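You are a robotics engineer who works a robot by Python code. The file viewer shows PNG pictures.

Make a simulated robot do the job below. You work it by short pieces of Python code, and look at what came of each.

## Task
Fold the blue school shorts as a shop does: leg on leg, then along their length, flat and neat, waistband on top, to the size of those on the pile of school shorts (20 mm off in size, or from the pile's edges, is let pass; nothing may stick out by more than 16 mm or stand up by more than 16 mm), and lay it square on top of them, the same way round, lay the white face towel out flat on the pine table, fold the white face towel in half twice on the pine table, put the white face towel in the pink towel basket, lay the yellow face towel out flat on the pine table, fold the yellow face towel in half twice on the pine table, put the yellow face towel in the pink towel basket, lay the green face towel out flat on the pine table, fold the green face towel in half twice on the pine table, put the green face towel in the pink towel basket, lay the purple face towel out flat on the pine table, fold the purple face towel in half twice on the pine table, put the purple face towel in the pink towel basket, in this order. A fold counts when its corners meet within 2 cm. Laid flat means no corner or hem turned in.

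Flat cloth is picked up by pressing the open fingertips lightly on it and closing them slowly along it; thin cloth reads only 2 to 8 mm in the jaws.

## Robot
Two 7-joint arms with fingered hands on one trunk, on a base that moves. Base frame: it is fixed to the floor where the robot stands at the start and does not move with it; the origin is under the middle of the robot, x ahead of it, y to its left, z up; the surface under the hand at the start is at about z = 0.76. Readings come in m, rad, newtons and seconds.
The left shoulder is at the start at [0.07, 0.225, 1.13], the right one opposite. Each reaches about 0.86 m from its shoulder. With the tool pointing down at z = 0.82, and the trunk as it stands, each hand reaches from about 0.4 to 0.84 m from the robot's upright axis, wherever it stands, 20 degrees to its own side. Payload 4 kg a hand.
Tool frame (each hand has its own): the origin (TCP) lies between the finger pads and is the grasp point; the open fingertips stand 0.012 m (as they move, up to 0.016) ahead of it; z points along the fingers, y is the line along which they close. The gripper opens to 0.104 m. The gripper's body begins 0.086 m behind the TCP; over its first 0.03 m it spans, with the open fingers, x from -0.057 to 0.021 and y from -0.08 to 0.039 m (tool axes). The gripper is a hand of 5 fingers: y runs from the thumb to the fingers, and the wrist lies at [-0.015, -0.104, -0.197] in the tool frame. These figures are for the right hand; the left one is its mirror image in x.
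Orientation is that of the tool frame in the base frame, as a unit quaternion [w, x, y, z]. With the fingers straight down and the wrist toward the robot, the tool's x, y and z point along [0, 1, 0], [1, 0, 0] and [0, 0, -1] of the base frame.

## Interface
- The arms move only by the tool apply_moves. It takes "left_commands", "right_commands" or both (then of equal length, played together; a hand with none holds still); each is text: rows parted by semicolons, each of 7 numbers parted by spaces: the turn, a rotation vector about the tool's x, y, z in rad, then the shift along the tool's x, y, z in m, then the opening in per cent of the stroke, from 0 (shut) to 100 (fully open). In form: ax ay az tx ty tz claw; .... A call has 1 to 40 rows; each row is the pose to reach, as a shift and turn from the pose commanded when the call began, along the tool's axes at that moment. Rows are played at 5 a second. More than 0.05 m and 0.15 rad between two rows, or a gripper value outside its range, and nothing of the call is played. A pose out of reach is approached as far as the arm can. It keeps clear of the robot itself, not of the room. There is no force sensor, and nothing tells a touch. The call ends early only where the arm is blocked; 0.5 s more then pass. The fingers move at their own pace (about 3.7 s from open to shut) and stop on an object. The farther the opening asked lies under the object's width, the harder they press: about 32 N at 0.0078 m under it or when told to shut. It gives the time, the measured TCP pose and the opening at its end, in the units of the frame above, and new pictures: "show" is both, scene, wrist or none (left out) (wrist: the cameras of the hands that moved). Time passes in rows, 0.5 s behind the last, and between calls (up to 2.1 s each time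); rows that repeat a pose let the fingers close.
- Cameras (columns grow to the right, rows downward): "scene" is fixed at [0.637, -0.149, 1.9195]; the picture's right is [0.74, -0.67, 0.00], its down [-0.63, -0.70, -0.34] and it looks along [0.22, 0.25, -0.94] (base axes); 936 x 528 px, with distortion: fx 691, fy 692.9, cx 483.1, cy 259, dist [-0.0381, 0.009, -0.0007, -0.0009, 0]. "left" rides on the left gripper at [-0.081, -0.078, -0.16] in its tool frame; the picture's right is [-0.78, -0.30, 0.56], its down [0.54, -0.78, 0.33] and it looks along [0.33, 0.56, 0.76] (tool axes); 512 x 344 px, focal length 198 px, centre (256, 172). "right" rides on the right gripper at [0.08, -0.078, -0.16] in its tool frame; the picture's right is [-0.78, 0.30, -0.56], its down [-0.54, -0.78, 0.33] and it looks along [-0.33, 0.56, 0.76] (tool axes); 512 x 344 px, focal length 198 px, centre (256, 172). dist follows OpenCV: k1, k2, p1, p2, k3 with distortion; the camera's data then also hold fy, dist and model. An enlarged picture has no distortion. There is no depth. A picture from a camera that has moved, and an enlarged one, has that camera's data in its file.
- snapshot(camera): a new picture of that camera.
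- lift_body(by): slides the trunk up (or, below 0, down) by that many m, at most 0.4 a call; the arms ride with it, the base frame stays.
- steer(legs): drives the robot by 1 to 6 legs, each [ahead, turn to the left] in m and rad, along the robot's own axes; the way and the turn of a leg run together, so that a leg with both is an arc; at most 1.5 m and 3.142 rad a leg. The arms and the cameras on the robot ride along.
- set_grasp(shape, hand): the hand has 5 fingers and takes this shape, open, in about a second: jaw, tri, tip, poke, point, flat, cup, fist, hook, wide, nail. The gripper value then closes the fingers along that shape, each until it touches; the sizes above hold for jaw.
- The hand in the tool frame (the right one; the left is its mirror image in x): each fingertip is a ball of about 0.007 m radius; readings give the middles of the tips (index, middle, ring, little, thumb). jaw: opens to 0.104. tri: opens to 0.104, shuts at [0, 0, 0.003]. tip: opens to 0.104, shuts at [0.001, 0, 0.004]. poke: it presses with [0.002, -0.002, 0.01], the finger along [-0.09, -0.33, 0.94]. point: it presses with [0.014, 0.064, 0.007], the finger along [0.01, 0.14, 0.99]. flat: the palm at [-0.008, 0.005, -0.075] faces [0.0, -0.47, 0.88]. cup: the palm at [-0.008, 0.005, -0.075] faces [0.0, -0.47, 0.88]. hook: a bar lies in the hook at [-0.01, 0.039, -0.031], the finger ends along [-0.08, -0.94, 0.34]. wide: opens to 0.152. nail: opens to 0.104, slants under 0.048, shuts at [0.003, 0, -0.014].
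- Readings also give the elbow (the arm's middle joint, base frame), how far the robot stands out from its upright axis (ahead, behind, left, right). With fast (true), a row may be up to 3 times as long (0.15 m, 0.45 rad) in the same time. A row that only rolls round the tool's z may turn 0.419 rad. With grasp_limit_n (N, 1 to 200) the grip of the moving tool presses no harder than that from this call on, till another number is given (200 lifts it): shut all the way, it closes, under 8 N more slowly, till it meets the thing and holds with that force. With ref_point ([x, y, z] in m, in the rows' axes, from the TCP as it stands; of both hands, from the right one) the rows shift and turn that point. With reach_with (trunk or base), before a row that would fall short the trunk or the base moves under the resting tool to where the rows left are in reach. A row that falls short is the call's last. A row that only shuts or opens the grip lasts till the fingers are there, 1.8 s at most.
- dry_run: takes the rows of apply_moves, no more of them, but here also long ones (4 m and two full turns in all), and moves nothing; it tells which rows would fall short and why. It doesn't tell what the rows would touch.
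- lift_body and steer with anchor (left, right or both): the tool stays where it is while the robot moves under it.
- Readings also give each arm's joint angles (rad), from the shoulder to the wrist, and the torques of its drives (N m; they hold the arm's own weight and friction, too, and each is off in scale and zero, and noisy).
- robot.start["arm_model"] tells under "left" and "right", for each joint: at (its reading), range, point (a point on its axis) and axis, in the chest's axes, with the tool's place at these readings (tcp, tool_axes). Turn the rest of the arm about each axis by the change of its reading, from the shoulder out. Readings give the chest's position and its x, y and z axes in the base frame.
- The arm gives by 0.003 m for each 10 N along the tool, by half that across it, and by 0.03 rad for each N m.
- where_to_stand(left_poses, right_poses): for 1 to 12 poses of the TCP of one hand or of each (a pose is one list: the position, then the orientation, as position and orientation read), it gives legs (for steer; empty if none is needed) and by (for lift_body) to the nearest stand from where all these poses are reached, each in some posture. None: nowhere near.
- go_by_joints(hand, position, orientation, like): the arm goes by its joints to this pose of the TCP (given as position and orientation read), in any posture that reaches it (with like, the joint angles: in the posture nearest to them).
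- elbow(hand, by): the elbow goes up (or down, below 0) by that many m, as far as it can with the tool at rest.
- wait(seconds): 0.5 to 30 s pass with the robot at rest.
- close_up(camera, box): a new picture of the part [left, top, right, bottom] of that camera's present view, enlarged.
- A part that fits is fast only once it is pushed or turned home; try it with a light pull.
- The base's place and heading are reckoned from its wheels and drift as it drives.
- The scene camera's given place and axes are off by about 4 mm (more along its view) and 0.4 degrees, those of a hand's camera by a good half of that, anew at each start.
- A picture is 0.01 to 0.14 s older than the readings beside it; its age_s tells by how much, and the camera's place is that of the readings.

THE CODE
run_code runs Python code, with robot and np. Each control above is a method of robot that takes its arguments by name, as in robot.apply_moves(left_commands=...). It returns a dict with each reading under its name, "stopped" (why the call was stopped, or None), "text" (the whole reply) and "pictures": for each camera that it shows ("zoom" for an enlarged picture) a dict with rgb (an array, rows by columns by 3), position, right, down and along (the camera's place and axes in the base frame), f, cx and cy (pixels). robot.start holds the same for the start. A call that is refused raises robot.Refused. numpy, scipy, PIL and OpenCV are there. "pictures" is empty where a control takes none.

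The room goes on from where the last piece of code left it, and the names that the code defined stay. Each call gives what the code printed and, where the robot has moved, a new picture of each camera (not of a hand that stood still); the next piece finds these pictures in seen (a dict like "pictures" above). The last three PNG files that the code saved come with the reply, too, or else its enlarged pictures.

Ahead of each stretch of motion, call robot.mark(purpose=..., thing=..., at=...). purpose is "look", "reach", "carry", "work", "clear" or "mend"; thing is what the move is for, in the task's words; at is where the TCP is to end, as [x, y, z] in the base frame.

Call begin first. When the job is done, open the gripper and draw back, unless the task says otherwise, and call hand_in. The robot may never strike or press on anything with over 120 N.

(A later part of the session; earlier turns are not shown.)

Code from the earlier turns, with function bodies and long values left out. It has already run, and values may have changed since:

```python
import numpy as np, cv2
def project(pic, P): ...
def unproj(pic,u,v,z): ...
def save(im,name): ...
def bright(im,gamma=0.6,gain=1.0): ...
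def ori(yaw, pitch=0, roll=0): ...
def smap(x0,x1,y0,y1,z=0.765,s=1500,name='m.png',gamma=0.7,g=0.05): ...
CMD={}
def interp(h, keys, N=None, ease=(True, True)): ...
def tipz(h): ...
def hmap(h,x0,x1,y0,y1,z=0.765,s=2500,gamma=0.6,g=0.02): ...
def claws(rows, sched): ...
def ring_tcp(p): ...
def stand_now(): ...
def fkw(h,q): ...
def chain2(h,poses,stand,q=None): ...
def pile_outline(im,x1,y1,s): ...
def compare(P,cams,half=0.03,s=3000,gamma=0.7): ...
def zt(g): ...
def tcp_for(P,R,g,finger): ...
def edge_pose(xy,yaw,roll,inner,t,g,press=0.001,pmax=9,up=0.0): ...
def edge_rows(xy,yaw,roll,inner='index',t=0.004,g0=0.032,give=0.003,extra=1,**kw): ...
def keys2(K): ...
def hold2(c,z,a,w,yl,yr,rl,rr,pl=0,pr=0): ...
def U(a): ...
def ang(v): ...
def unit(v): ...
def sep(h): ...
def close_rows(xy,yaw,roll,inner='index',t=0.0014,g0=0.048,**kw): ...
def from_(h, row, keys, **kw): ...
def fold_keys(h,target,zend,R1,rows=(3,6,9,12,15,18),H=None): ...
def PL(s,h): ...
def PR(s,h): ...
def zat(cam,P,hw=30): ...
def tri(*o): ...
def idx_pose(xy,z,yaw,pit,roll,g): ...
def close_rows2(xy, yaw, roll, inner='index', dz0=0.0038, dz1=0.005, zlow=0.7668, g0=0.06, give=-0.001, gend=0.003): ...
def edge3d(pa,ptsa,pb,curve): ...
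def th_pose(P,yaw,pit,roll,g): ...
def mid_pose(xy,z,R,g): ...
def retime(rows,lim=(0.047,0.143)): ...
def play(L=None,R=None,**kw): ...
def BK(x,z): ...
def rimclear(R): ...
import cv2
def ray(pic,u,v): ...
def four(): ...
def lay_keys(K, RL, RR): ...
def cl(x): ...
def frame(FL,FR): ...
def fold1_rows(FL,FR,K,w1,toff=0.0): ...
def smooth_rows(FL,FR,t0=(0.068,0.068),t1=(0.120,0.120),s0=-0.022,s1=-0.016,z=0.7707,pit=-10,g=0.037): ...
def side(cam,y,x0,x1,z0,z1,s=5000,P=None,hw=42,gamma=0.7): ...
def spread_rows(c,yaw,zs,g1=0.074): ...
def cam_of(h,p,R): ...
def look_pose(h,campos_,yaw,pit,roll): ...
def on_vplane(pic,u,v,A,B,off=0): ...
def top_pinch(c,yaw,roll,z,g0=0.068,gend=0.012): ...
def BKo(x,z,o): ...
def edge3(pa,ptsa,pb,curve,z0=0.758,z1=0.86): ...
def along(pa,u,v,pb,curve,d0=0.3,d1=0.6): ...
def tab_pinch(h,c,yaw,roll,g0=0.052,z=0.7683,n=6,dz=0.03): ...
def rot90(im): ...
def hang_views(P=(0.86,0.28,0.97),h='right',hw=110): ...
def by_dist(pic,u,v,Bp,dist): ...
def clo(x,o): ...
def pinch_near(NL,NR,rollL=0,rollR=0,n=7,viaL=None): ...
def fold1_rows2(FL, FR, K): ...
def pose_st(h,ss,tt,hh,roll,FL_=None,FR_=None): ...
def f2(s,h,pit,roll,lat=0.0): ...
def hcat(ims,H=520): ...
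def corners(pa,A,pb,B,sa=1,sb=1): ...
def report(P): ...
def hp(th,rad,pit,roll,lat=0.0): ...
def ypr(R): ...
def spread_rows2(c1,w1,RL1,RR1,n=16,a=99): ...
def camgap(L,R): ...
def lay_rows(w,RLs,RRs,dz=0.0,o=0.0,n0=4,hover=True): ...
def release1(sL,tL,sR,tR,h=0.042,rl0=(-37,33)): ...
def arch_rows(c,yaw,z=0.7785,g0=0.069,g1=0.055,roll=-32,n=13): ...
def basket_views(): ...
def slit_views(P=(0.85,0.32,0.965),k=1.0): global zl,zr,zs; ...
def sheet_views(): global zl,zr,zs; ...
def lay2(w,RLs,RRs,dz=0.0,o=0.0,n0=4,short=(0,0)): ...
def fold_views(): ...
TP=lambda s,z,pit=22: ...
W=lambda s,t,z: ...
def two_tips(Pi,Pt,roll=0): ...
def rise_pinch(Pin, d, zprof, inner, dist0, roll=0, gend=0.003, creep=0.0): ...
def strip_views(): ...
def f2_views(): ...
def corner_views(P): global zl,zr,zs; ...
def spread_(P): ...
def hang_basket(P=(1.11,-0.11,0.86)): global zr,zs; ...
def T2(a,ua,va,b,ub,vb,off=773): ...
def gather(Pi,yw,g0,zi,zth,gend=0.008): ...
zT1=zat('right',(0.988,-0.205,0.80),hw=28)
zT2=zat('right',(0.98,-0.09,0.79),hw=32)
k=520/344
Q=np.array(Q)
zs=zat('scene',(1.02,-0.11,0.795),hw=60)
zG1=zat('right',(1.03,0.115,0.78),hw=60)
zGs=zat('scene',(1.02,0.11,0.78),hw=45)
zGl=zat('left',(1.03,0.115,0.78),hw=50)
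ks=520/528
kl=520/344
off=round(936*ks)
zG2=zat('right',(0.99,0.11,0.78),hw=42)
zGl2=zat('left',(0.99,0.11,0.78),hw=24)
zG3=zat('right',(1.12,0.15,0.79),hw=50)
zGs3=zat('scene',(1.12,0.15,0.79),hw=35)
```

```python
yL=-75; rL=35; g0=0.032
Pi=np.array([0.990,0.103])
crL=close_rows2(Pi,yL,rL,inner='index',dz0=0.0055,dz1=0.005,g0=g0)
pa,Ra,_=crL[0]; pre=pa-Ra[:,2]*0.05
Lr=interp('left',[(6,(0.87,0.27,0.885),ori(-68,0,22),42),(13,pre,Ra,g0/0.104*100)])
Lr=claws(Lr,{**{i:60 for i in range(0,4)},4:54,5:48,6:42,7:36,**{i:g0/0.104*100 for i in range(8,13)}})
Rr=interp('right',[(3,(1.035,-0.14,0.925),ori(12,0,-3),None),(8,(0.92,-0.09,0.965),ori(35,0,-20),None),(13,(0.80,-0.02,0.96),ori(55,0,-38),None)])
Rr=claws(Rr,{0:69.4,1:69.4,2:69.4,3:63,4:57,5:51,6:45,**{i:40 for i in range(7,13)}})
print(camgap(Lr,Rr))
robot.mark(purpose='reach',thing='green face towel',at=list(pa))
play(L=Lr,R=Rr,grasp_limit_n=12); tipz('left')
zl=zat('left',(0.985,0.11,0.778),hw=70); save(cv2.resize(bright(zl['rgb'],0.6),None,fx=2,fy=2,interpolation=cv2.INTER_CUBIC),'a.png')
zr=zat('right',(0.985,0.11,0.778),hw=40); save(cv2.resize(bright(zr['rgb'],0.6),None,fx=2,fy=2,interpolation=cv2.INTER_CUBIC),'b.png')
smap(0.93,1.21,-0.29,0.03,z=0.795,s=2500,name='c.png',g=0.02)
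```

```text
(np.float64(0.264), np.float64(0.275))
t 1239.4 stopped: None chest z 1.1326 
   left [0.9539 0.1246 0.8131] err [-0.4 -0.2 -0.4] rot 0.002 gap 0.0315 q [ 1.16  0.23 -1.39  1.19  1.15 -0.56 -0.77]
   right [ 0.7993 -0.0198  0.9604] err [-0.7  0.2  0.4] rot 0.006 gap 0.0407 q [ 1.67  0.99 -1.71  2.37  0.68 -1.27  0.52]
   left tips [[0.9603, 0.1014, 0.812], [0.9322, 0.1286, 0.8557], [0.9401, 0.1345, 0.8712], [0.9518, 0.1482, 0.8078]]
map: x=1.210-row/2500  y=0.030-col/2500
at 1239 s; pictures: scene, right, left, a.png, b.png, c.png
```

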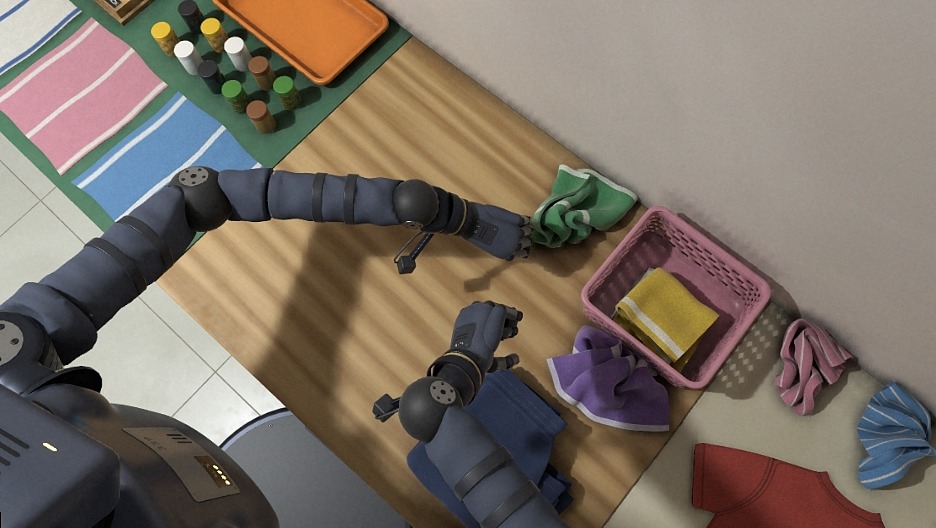

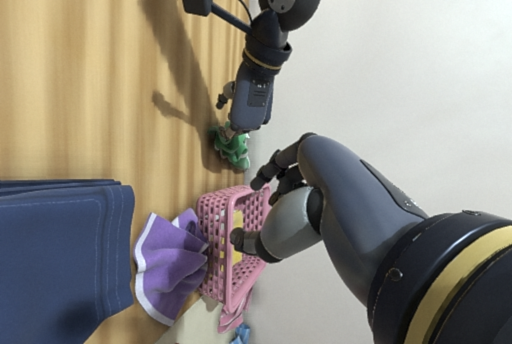

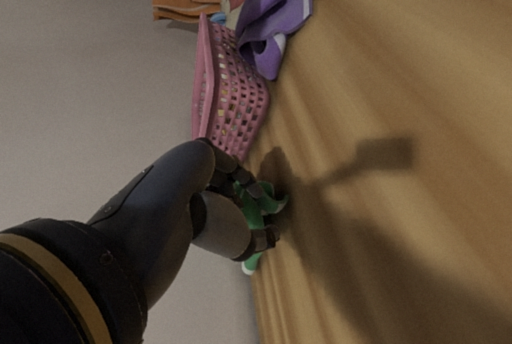

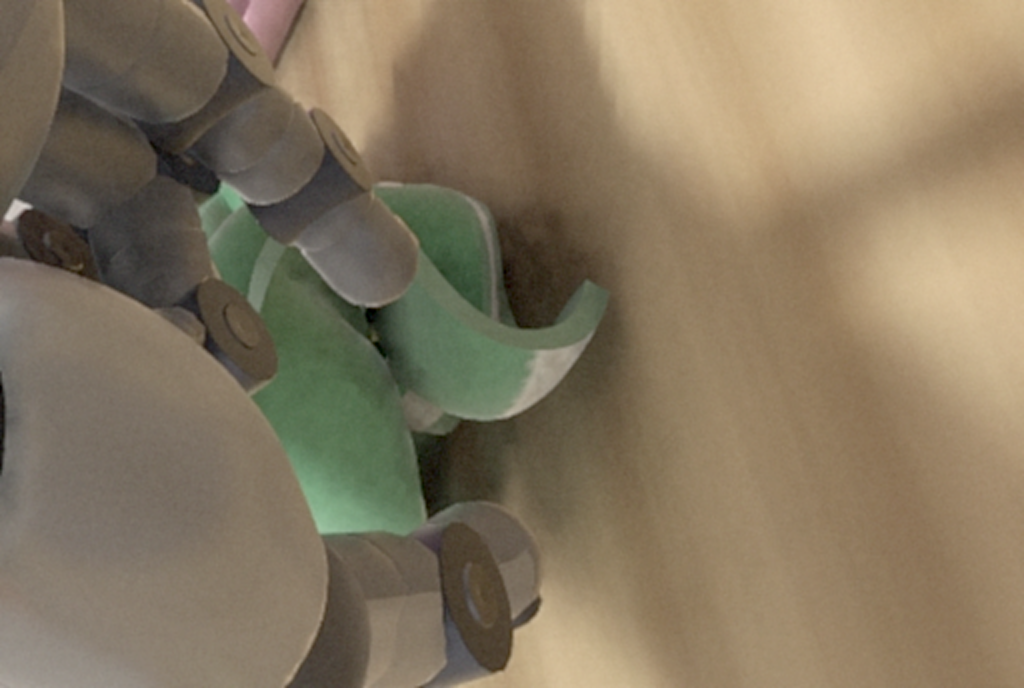

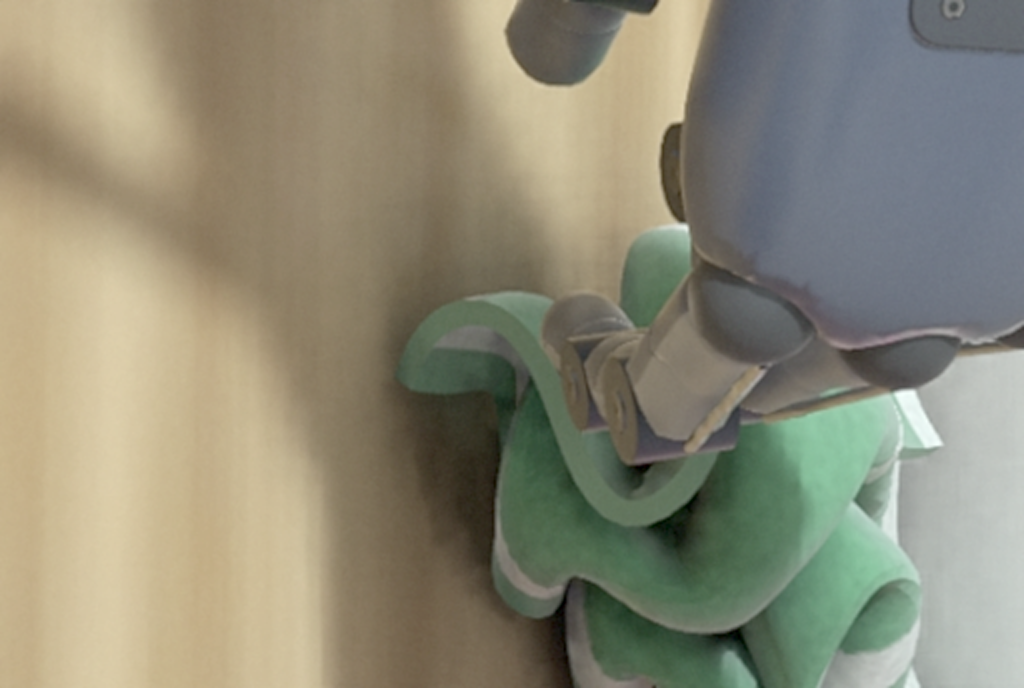

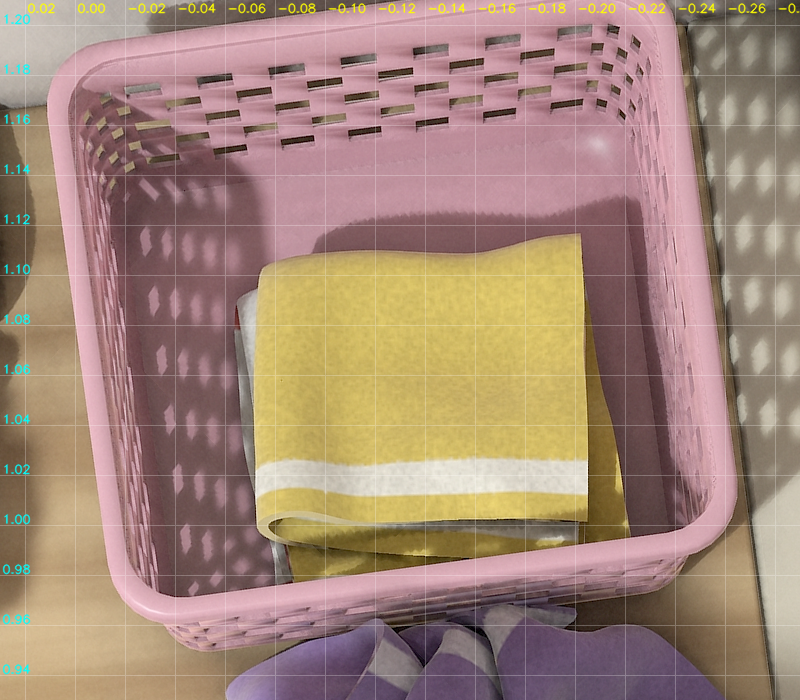

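```python
tipG=tri((zl,603/2,290/2),(zr,400/2,378/2)); apx=tri((zl,535/2,340/2),(zr,470/2,305/2)); print(tipG,apx)
print('hem far', unproj(zl,505/2,415/2,0.772), unproj(zl,505/2,415/2,0.778))
for P in [(0.990,0.103,0.785),(0.990,0.103,0.772),(0.978,0.15,0.767)]:
    print(project(zl,np.array([P]))*2, project(zr,np.array([P]))*2)
```

```text
(array([0.9754, 0.1028, 0.7635]), np.float64(0.0018609793875542567)) (array([0.9686, 0.1133, 0.7817]), np.float64(0.001949745975543416))
hem far [1.0047 0.1152 0.772 ] [0.9935 0.1184 0.778 ]
[[459.3988 320.1791]] [[563.1661 395.7148]]
[[528.5824 319.0635]] [[501.0298 396.6503]]
[[653.4411 588.1105]] [[462.5667 113.8079]]
at 1239 s; pictures: none, as the robot has not moved
```

```python
def trace(pa,A,pb,B):
    B=np.array(B,float); Bd=np.concatenate([np.linspace(B[i],B[i+1],12) for i in range(len(B)-1)]); out=[]
    for a in A:
        best=min((tri((pa,a[0],a[1]),(pb,b[0],b[1])) for b in Bd),key=lambda t:t[1]); out.append(np.r_[best[0],best[1]])
    return np.array(out)
A=np.array([(595,300),(570,330),(530,338),(490,328),(450,292),(425,262)])/2
B=np.array([(410,370),(425,335),(470,312),(510,328),(535,365),(555,410),(575,465),(605,505),(650,512),(700,470)])/2
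print(trace(zl,A,zr,B).round(4))
```

```text
[[0.9672 0.1082 0.7727 0.0001]
 [0.9705 0.1119 0.7764 0.0001]
 [0.9746 0.1116 0.7813 0.    ]
 [0.9834 0.1068 0.7831 0.    ]
 [0.9961 0.0957 0.7827 0.    ]
 [0.9961 0.0901 0.7865 0.0001]]
at 1239 s; pictures: none, as the robot has not moved
```

```python
Pi=np.array([0.992,0.1015]); c0=g0/0.104*100
crL=close_rows2(Pi,yL,rL,inner='index',dz0=0.0058,dz1=0.005,g0=g0)
pa,Ra,_=crL[0]
Lr=interp('left',[(2,pa+[-0.012,0,0.034],Ra,c0),(4,pa+[-0.002,0,0.02],Ra,c0),(7,pa,Ra,c0)])
Lr=[(a,b,c0) for a,b,_ in Lr]
play(L=Lr); tipz('left')
zl=zat('left',(0.985,0.11,0.775),hw=70); save(cv2.resize(bright(zl['rgb'],0.6),None,fx=2,fy=2,interpolation=cv2.INTER_CUBIC),'a.png')
zr=zat('right',(0.985,0.11,0.775),hw=30); save(cv2.resize(bright(zr['rgb'],0.6),None,fx=2,fy=2,interpolation=cv2.INTER_CUBIC),'b.png')
```

```text
t 1241.3 stopped: None chest z 1.1334 
   left [0.9848 0.1251 0.7751] err [-0.6 -0.2  2.1] rot 0.004 gap 0.0302 q [ 1.12  0.11 -1.38  0.9   1.38 -0.48 -1.09]
   left tips [[0.9916, 0.1016, 0.7734], [0.963, 0.1291, 0.8176], [0.9709, 0.1351, 0.8332], [0.9821, 0.1479, 0.77]]
at 1241 s; pictures: scene, left, a.png, b.png
```

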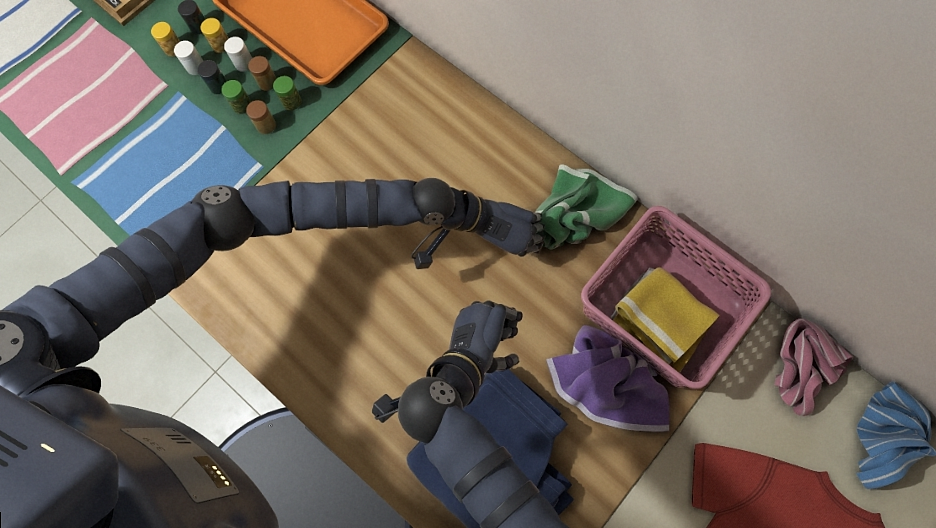

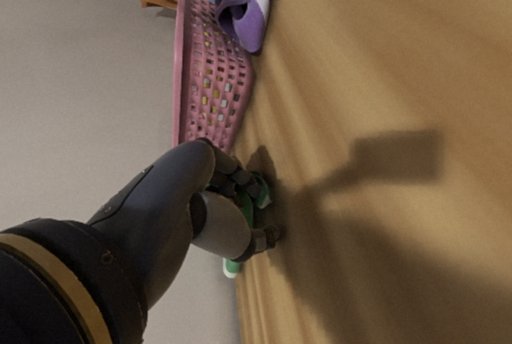

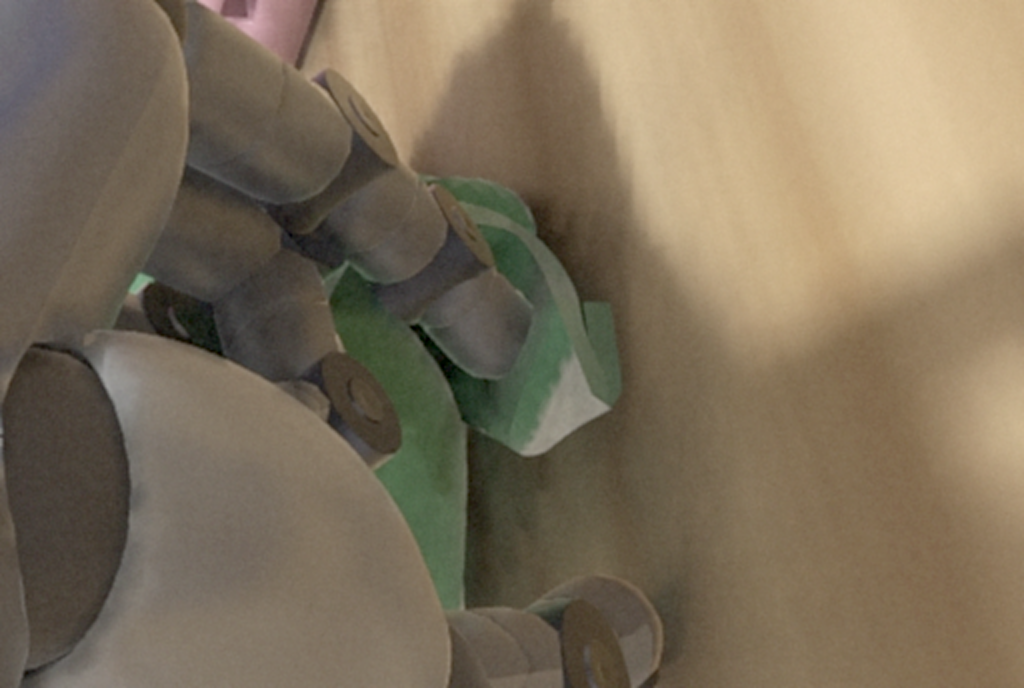

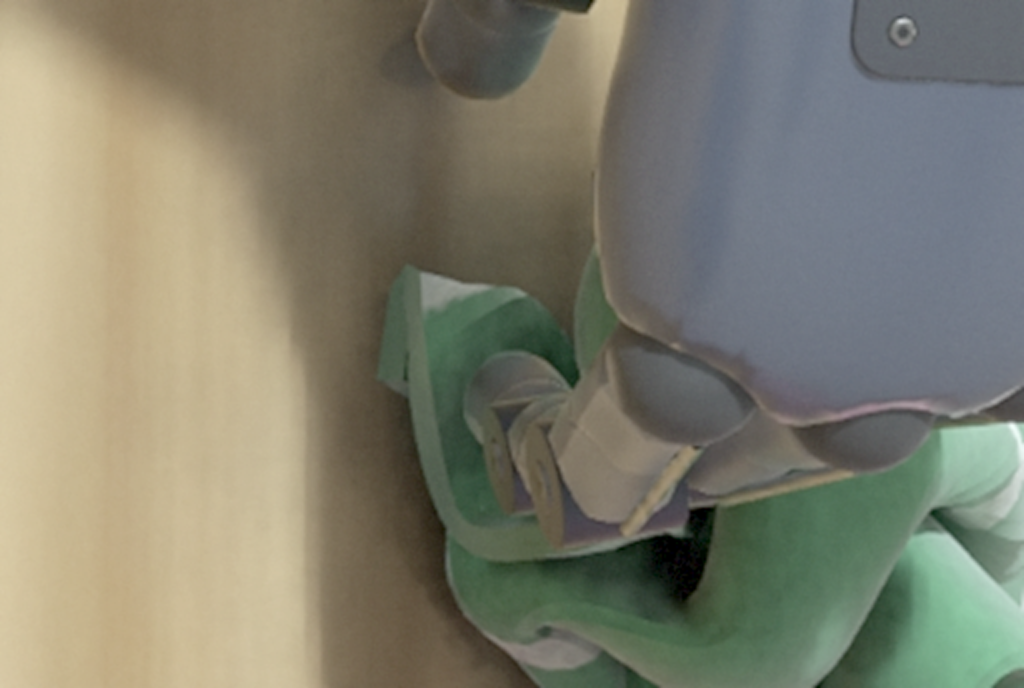

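```python
rows=crL[1:]+[crL[-1]]
pe,Re,_=rows[-1]
rows+=from_('left',rows[-1],[(5,pe+[-0.018,0.012,0.045],ori(-72,3,28),0)])
play(L=rows,grasp_limit_n=12); tipz('left'); print(sep('left'))
zl=zat('left',CMD['left'][0],hw=80); save(cv2.resize(bright(zl['rgb'],0.6),None,fx=2,fy=2,interpolation=cv2.INTER_CUBIC),'a.png')
zr=zat('right',CMD['left'][0],hw=45); save(cv2.resize(bright(zr['rgb'],0.6),None,fx=2,fy=2,interpolation=cv2.INTER_CUBIC),'b.png')
```

```text
t 1244.4 stopped: None chest z 1.1338 
   left [0.9708 0.123  0.8185] err [ 0.3  0.2 -0.6] rot 0.006 gap 0.0000 q [ 1.26  0.13 -1.47  1.01  1.3  -0.63 -0.72]
   left tips [[0.9687, 0.1192, 0.8126], [0.9521, 0.1237, 0.8699], [0.9621, 0.1298, 0.884], [0.973, 0.1273, 0.8167]]
0.01005832988124768
at 1246 s; pictures: scene, left, a.png, b.png
```

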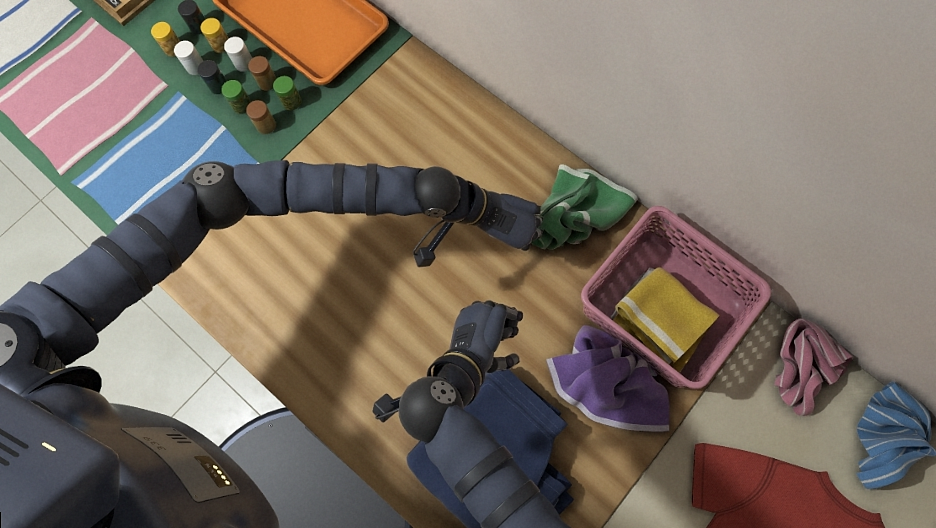

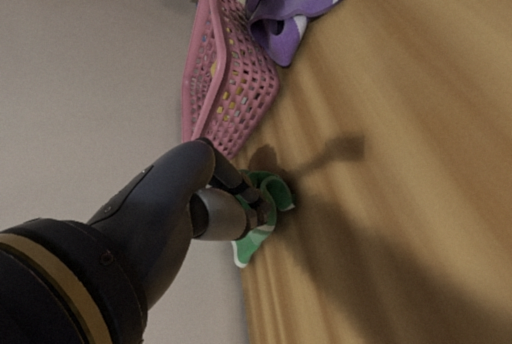

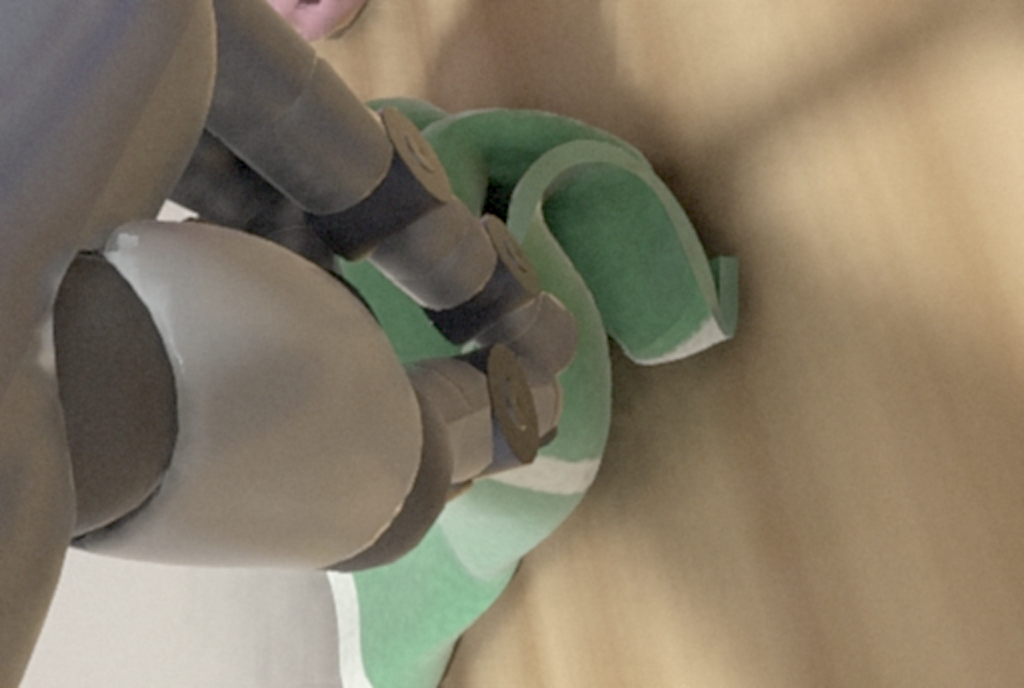

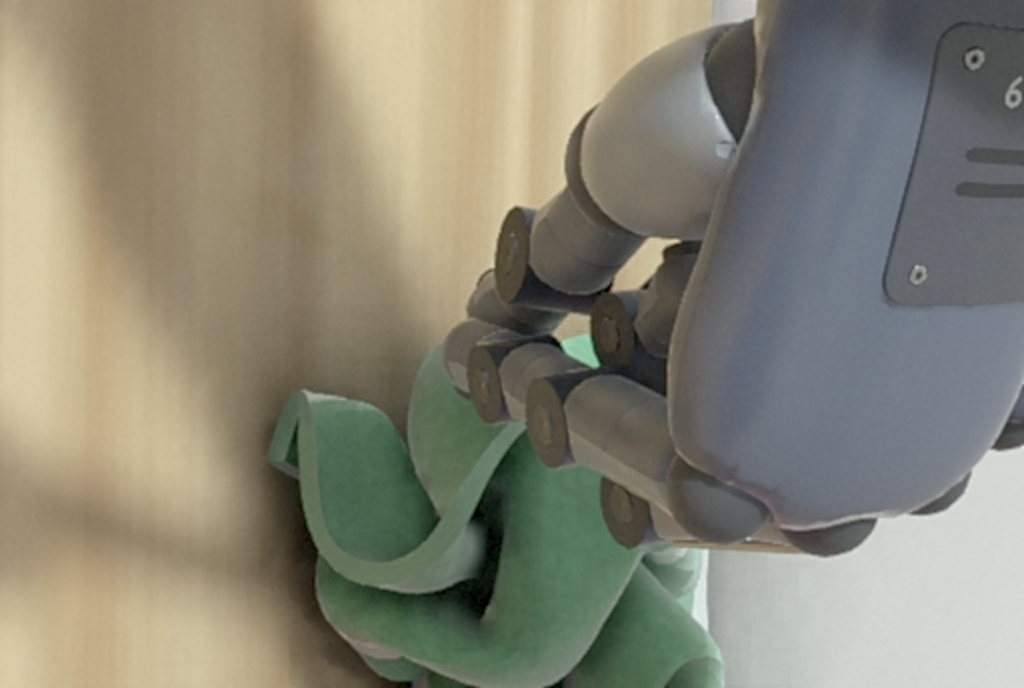

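```python
zs=zat('scene',(1.04,0.13,0.81),hw=40); zr=zat('right',(1.04,0.13,0.81),hw=30); zl=zat('left',(1.03,0.135,0.81),hw=60)
save(bright(zs['rgb'],0.6),'a.png'); save(hcat([bright(zr['rgb'],0.6),bright(zl['rgb'],0.6)]),'b.png')
P=np.array([[1.0239,0.1301,0.821]]); print(project(zs,P),project(zr,P)*kl,project(zl,P)*kl+[773,0])
```

```text
[[400.3147 307.9306]] [[403.7442 238.7611]] [[1117.3849  232.7293]]
at 1246 s; pictures: a.png, b.png
```

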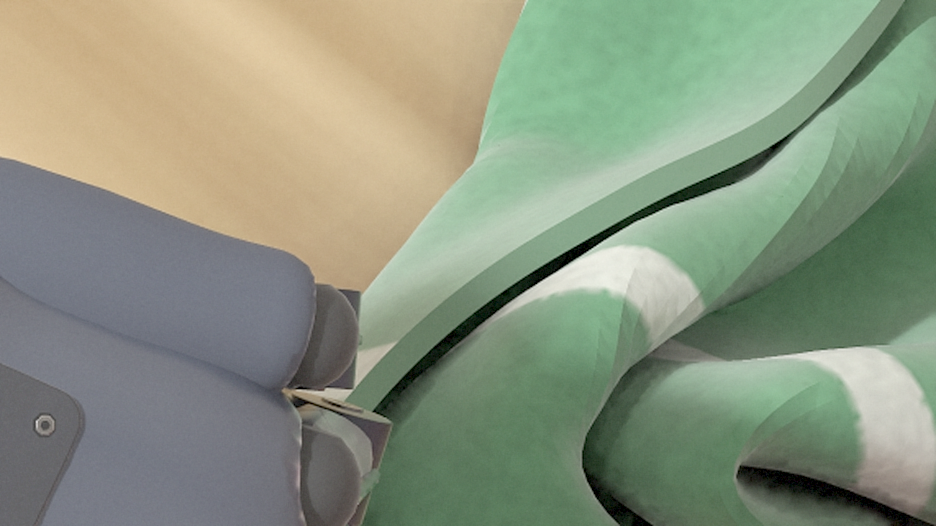

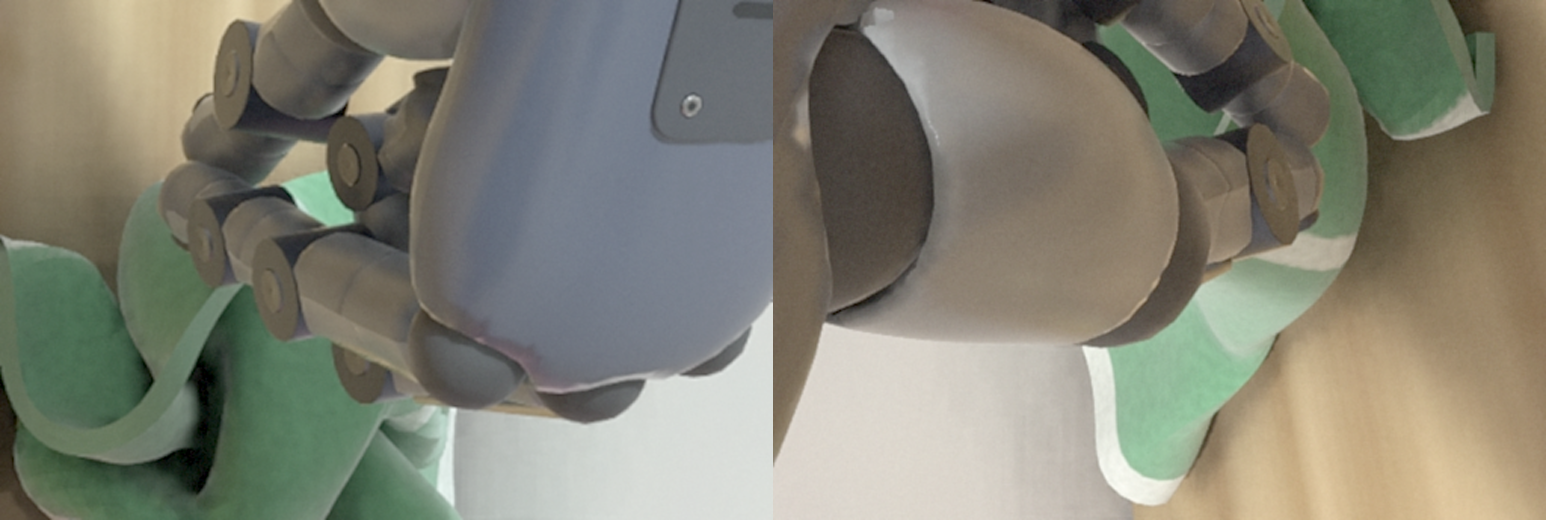

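```python
E=unproj(zs,425,345,0.819); E2_=unproj(zs,520,255,0.819); print(E,E2_,ang((E2_-E)[:2]))
g0=0.038; c0=g0/0.104*100; Rg=ori(-82,0,26); C=np.array([E[0],E[1]+0.005])
pa,_=mid_pose(C,0.806,Rg,g0)
rows=interp('left',[(3,[0.975,0.128,0.842],ori(-76,0,27),18),(7,pa+[-0.008,0,0.036],Rg,c0),(10,pa,Rg,c0)])
rows=claws(rows,{0:0,1:7,2:14,3:21,4:28,**{i:c0 for i in range(5,10)}})
m=int(np.ceil(g0/0.0058))+1
Cl=[(*mid_pose(C,0.806,Rg,max(0.004,g0-0.029*(0.2*i+0.05))),0) for i in range(1,m+1)]
rows+=Cl+from_('left',Cl[-1],[(4,Cl[-1][0]+[-0.012,0.018,0.025],None,0)])
robot.mark(purpose='mend',thing='green face towel',at=list(pa))
play(L=rows,grasp_limit_n=12); tipz('left'); print(sep('left'))
zl=zat('left',CMD['left'][0],hw=90); save(cv2.resize(bright(zl['rgb'],0.6),None,fx=2,fy=2,interpolation=cv2.INTER_CUBIC),'a.png')
zr=zat('right',CMD['left'][0]-[0,0,0.02],hw=50); save(cv2.resize(bright(zr['rgb'],0.6),None,fx=2,fy=2,interpolation=cv2.INTER_CUBIC),'b.png')
```

```text
[1.0232 0.1239 0.819 ] [1.0437 0.1249 0.819 ] 2.8893786246592006
DRY: left hand would fall short: row 9, 10, 11, 12, 13, 14, 15, 16, 17, 18 (row 9: the arm is stretched; short by 0.005 m and 0.0 rad; another posture of the arm reaches the last pose; with reach_with the robot looks for a place from which the rows are in reach)
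Traceback (most recent call last):
  File "code508", line 11, in <module>
    play(L=rows,grasp_limit_n=12); tipz('left'); print(sep('left'))
    ~~~~^^^^^^^^^^^^^^^^^^^^^^^^^
  File "code168", line 22, in play
    return _play0(rows.get('left'),rows.get('right'),**kw)
  File "code29", line 20, in play
    if not ok: raise RuntimeError('not in reach; nothing moved')
               ^^^^^^^^^^^^^^^^^^^^^^^^^^^^^^^^^^^^^^^^^^^^^^^^^
RuntimeError: not in reach; nothing moved
at 1246 s; pictures: scene
```

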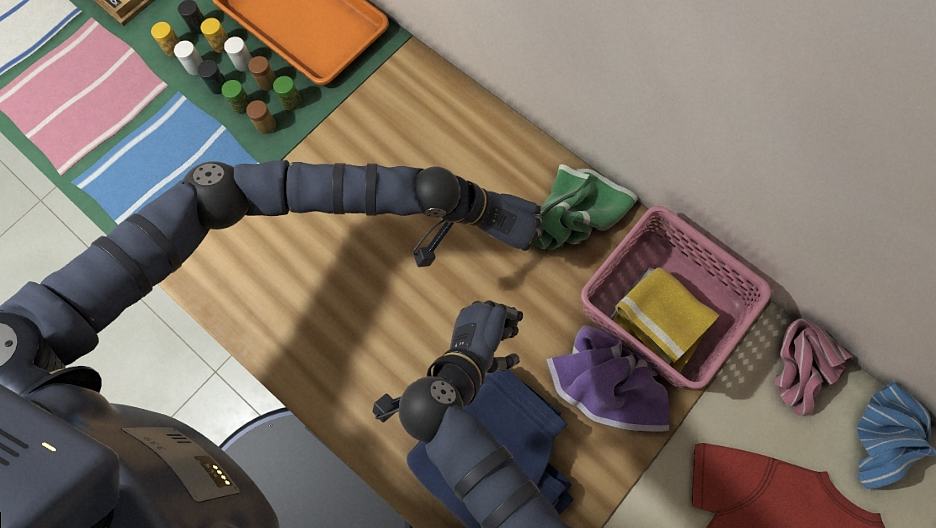

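```python
Rg=ori(-76,0,37); C=np.array([E[0]-0.002,E[1]+0.005])
pa,_=mid_pose(C,0.806,Rg,g0)
rows=interp('left',[(3,[0.975,0.128,0.842],ori(-74,0,31),18),(7,pa+[-0.012,0,0.034],Rg,c0),(10,pa,Rg,c0)])
rows=claws(rows,{0:0,1:7,2:14,3:21,4:28,**{i:c0 for i in range(5,10)}})
Cl=[(*mid_pose(C,0.806,Rg,max(0.004,g0-0.029*(0.2*i+0.05))),0) for i in range(1,m+1)]
rows+=Cl+from_('left',Cl[-1],[(4,Cl[-1][0]+[-0.012,0.018,0.025],None,0)])
robot.mark(purpose='mend',thing='green face towel',at=list(pa))
play(L=rows,grasp_limit_n=12); tipz('left'); print(sep('left'))
zl=zat('left',CMD['left'][0],hw=90); save(cv2.resize(bright(zl['rgb'],0.6),None,fx=2,fy=2,interpolation=cv2.INTER_CUBIC),'a.png')
zr=zat('right',CMD['left'][0]-[0,0,0.02],hw=50); save(cv2.resize(bright(zr['rgb'],0.6),None,fx=2,fy=2,interpolation=cv2.INTER_CUBIC),'b.png')
```

```text
t 1252.2 stopped: None chest z 1.1338 
   left [1.0064 0.1463 0.8334] err [-0.3  0.1 -1.1] rot 0.004 gap 0.0000 q [ 1.29  0.12 -1.48  0.92  1.32 -0.57 -0.9 ]
   left tips [[1.0067, 0.1421, 0.8279], [0.9776, 0.1429, 0.8861], [0.9868, 0.146, 0.901], [1.0061, 0.1566, 0.8295]]
0.014684345405907613
at 1252 s; pictures: scene, left, a.png, b.png
```

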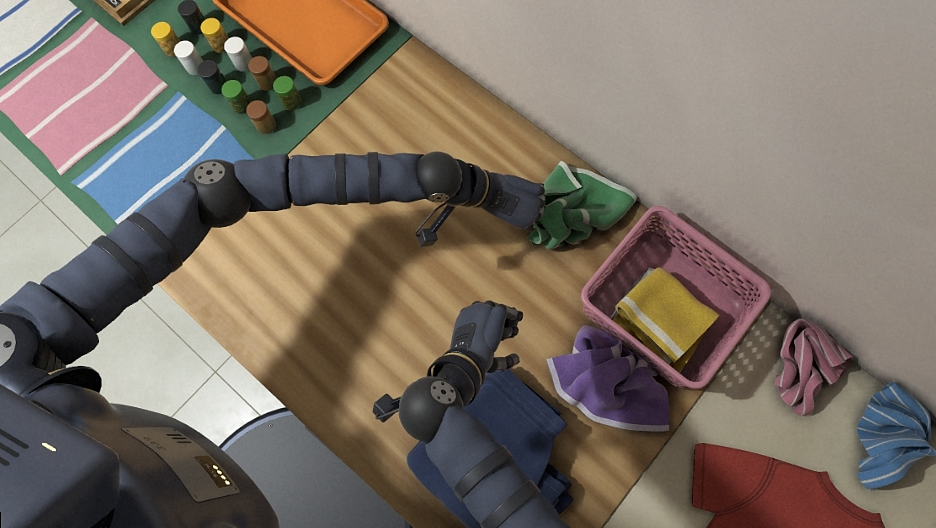

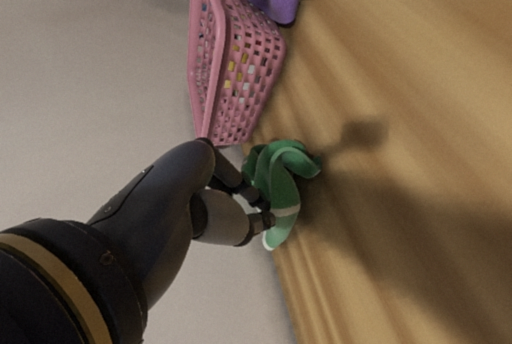

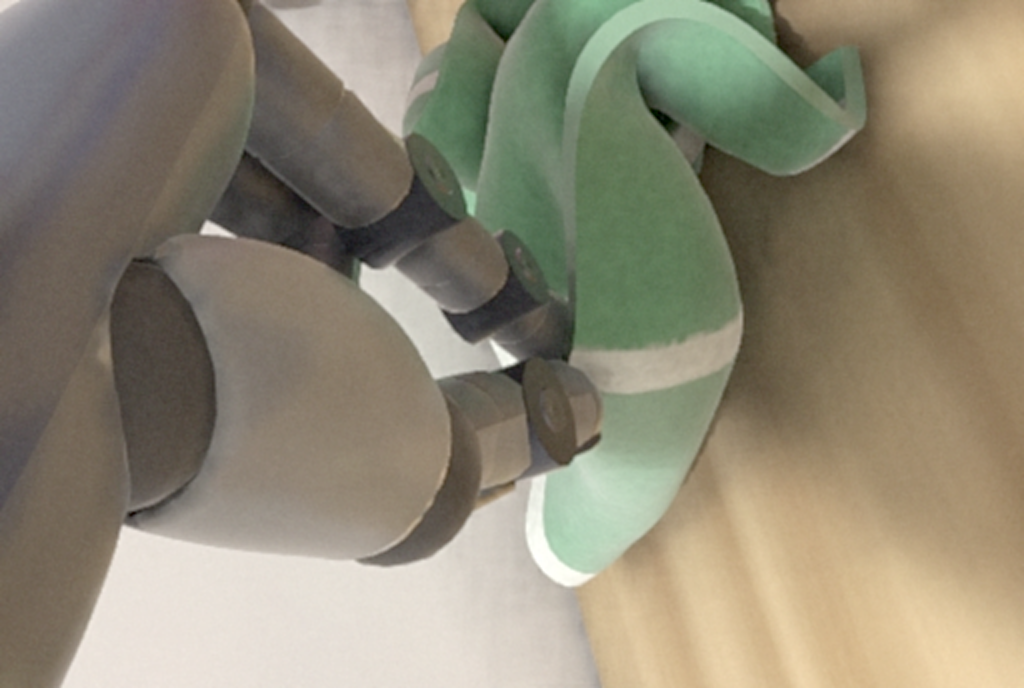

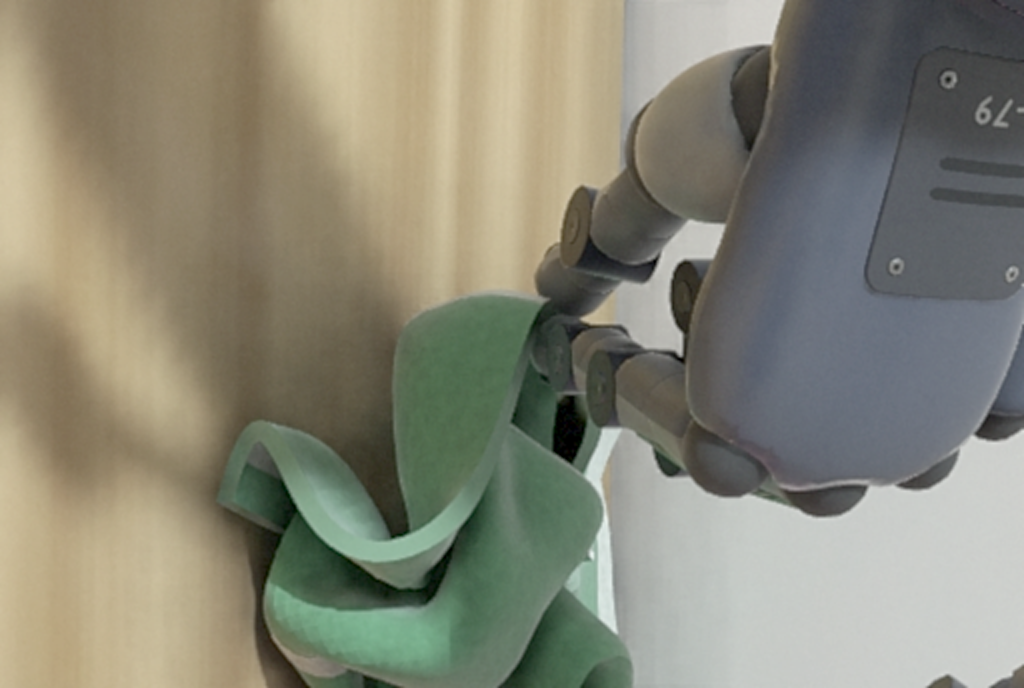

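```python
rows=interp('left',[(6,[0.955,0.215,0.842],ori(-66,6,28),0),(17,[0.825,0.345,0.835],ori(-48,15,8),0)])
robot.mark(purpose='work',thing='green face towel',at=list(rows[-1][0]))
play(L=rows); print(sep('left'))
smap(0.72,1.16,0.06,0.50,z=0.775,s=2000,name='a.png',g=0.02)
zr=zat('right',(0.9,0.26,0.79),hw=90); save(cv2.resize(bright(zr['rgb'],0.6),None,fx=2,fy=2,interpolation=cv2.INTER_CUBIC),'b.png')
```

```text
t 1255.9 stopped: None chest z 1.1337 
   left [0.8244 0.3449 0.8349] err [-0.6 -0.1 -0.1] rot 0.005 gap 0.0000 q [ 1.08  0.96 -1.33  1.73  1.48 -0.56 -0.44]
0.014023551618616448
map: x=1.160-row/2000  y=0.500-col/2000
at 1256 s; pictures: scene, left, a.png, b.png
```

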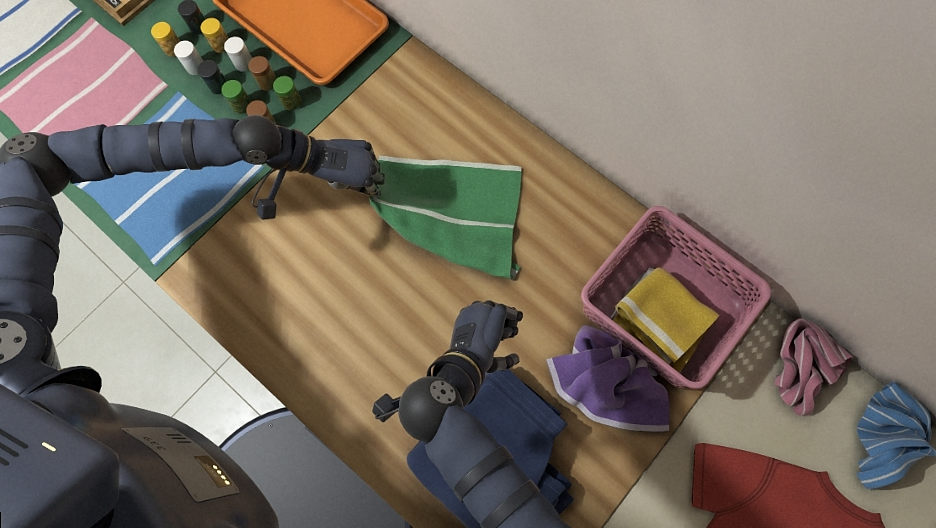

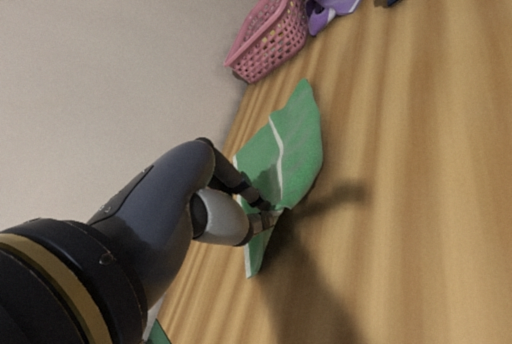

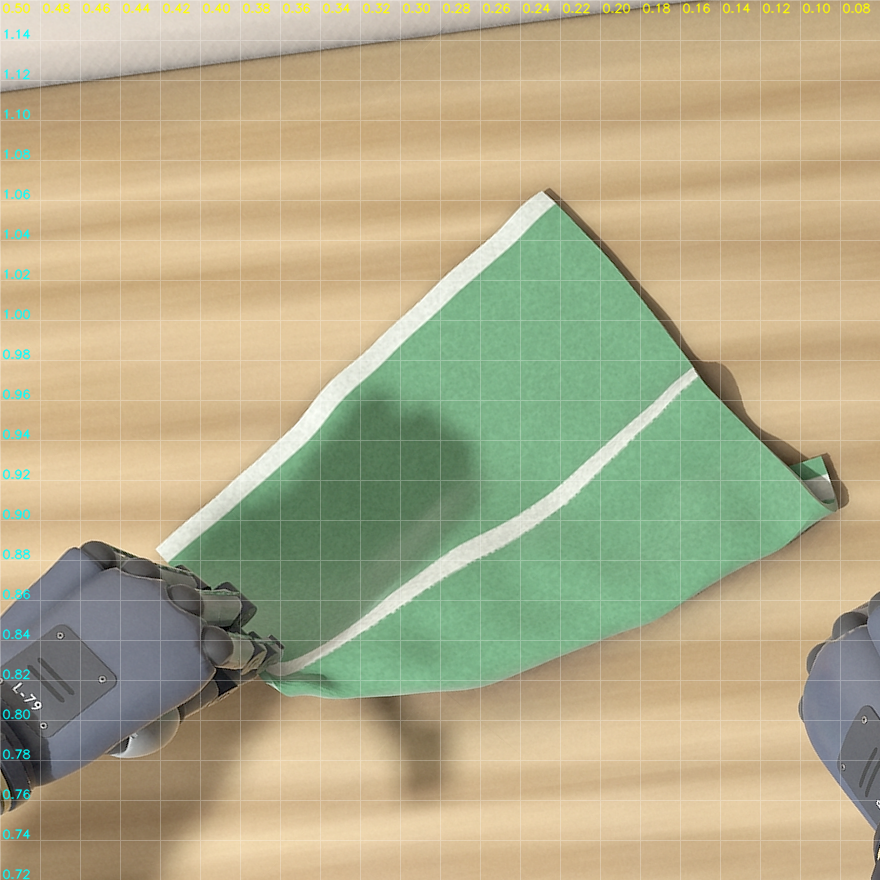

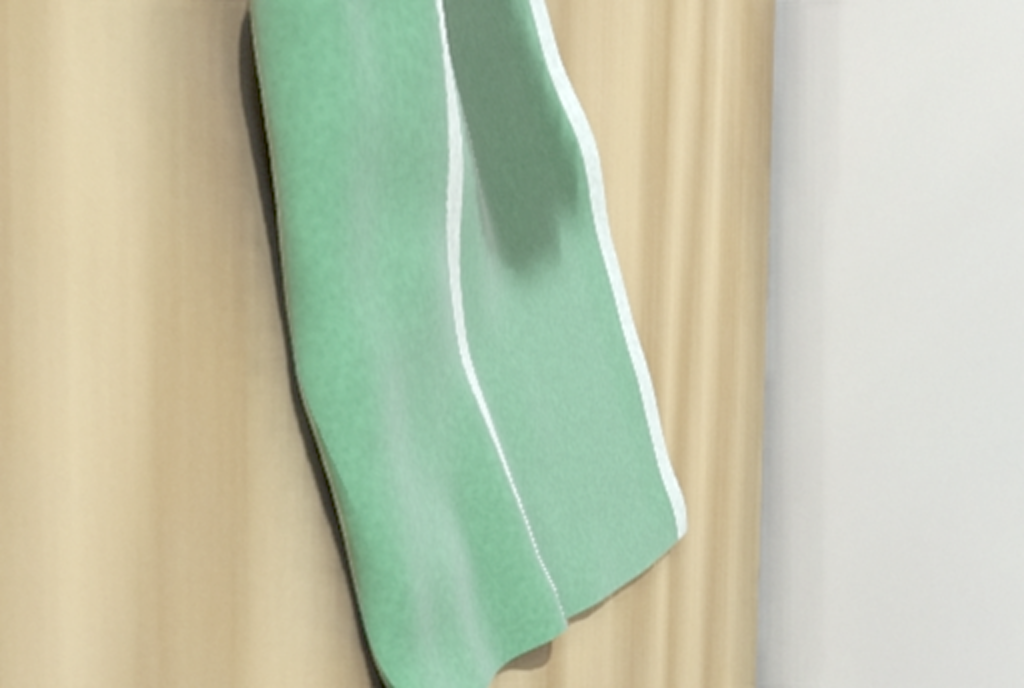

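```python
g=0.044; c=g/0.104*100
Q0=np.array([0.975,0.197]); Q1=np.array([0.862,0.172])
p0,Rq0=th_pose(np.r_[Q0,0.7708],40,14,-6,g); p1,Rq1=th_pose(np.r_[Q1,0.7708],24,12,0,g)
Rr=interp('right',[(6,[0.93,0.12,0.87],ori(46,8,-18),c),(10,p0+[0,0,0.022],Rq0,c),(13,p0,Rq0,c)])
Rr=[(a,b,c) for a,b,_ in Rr]
Rr+=from_('right',Rr[-1],[(10,p1,Rq1,c)])
Lr=[tuple(CMD['left'])]*13+interp('left',[(10,[0.762,0.357,0.826],ori(-60,12,4),0)])
print(camgap(Lr,Rr))
robot.mark(purpose='work',thing='green face towel',at=list(p1))
play(L=Lr,R=Rr); print(sep('left'))
smap(0.68,1.08,0.04,0.48,z=0.768,s=2000,name='a.png',g=0.02)
save(hcat([hmap('left',0.70,0.94,0.26,0.48,z=0.766,s=2400),hmap('right',0.80,1.04,0.06,0.28,z=0.766,s=2400)]),'b.png')
```

```text
(np.float64(0.232), np.float64(0.236))
t 1261.0 stopped: None chest z 1.1328 
   left [0.7609 0.3567 0.8257] err [-1.1 -0.3 -0.3] rot 0.003 gap 0.0000 q [ 1.03  1.07 -1.29  1.78  1.81 -0.7  -0.81]
   right [0.8874 0.1839 0.7808] err [-1.3  0.   0.6] rot 0.002 gap 0.0439 q [ 1.12  0.39 -1.51  1.57  0.36 -1.02  1.21]
0.014023551618616448
map: x=1.080-row/2000  y=0.480-col/2000
at 1261 s; pictures: scene, right, left, a.png, b.png
```

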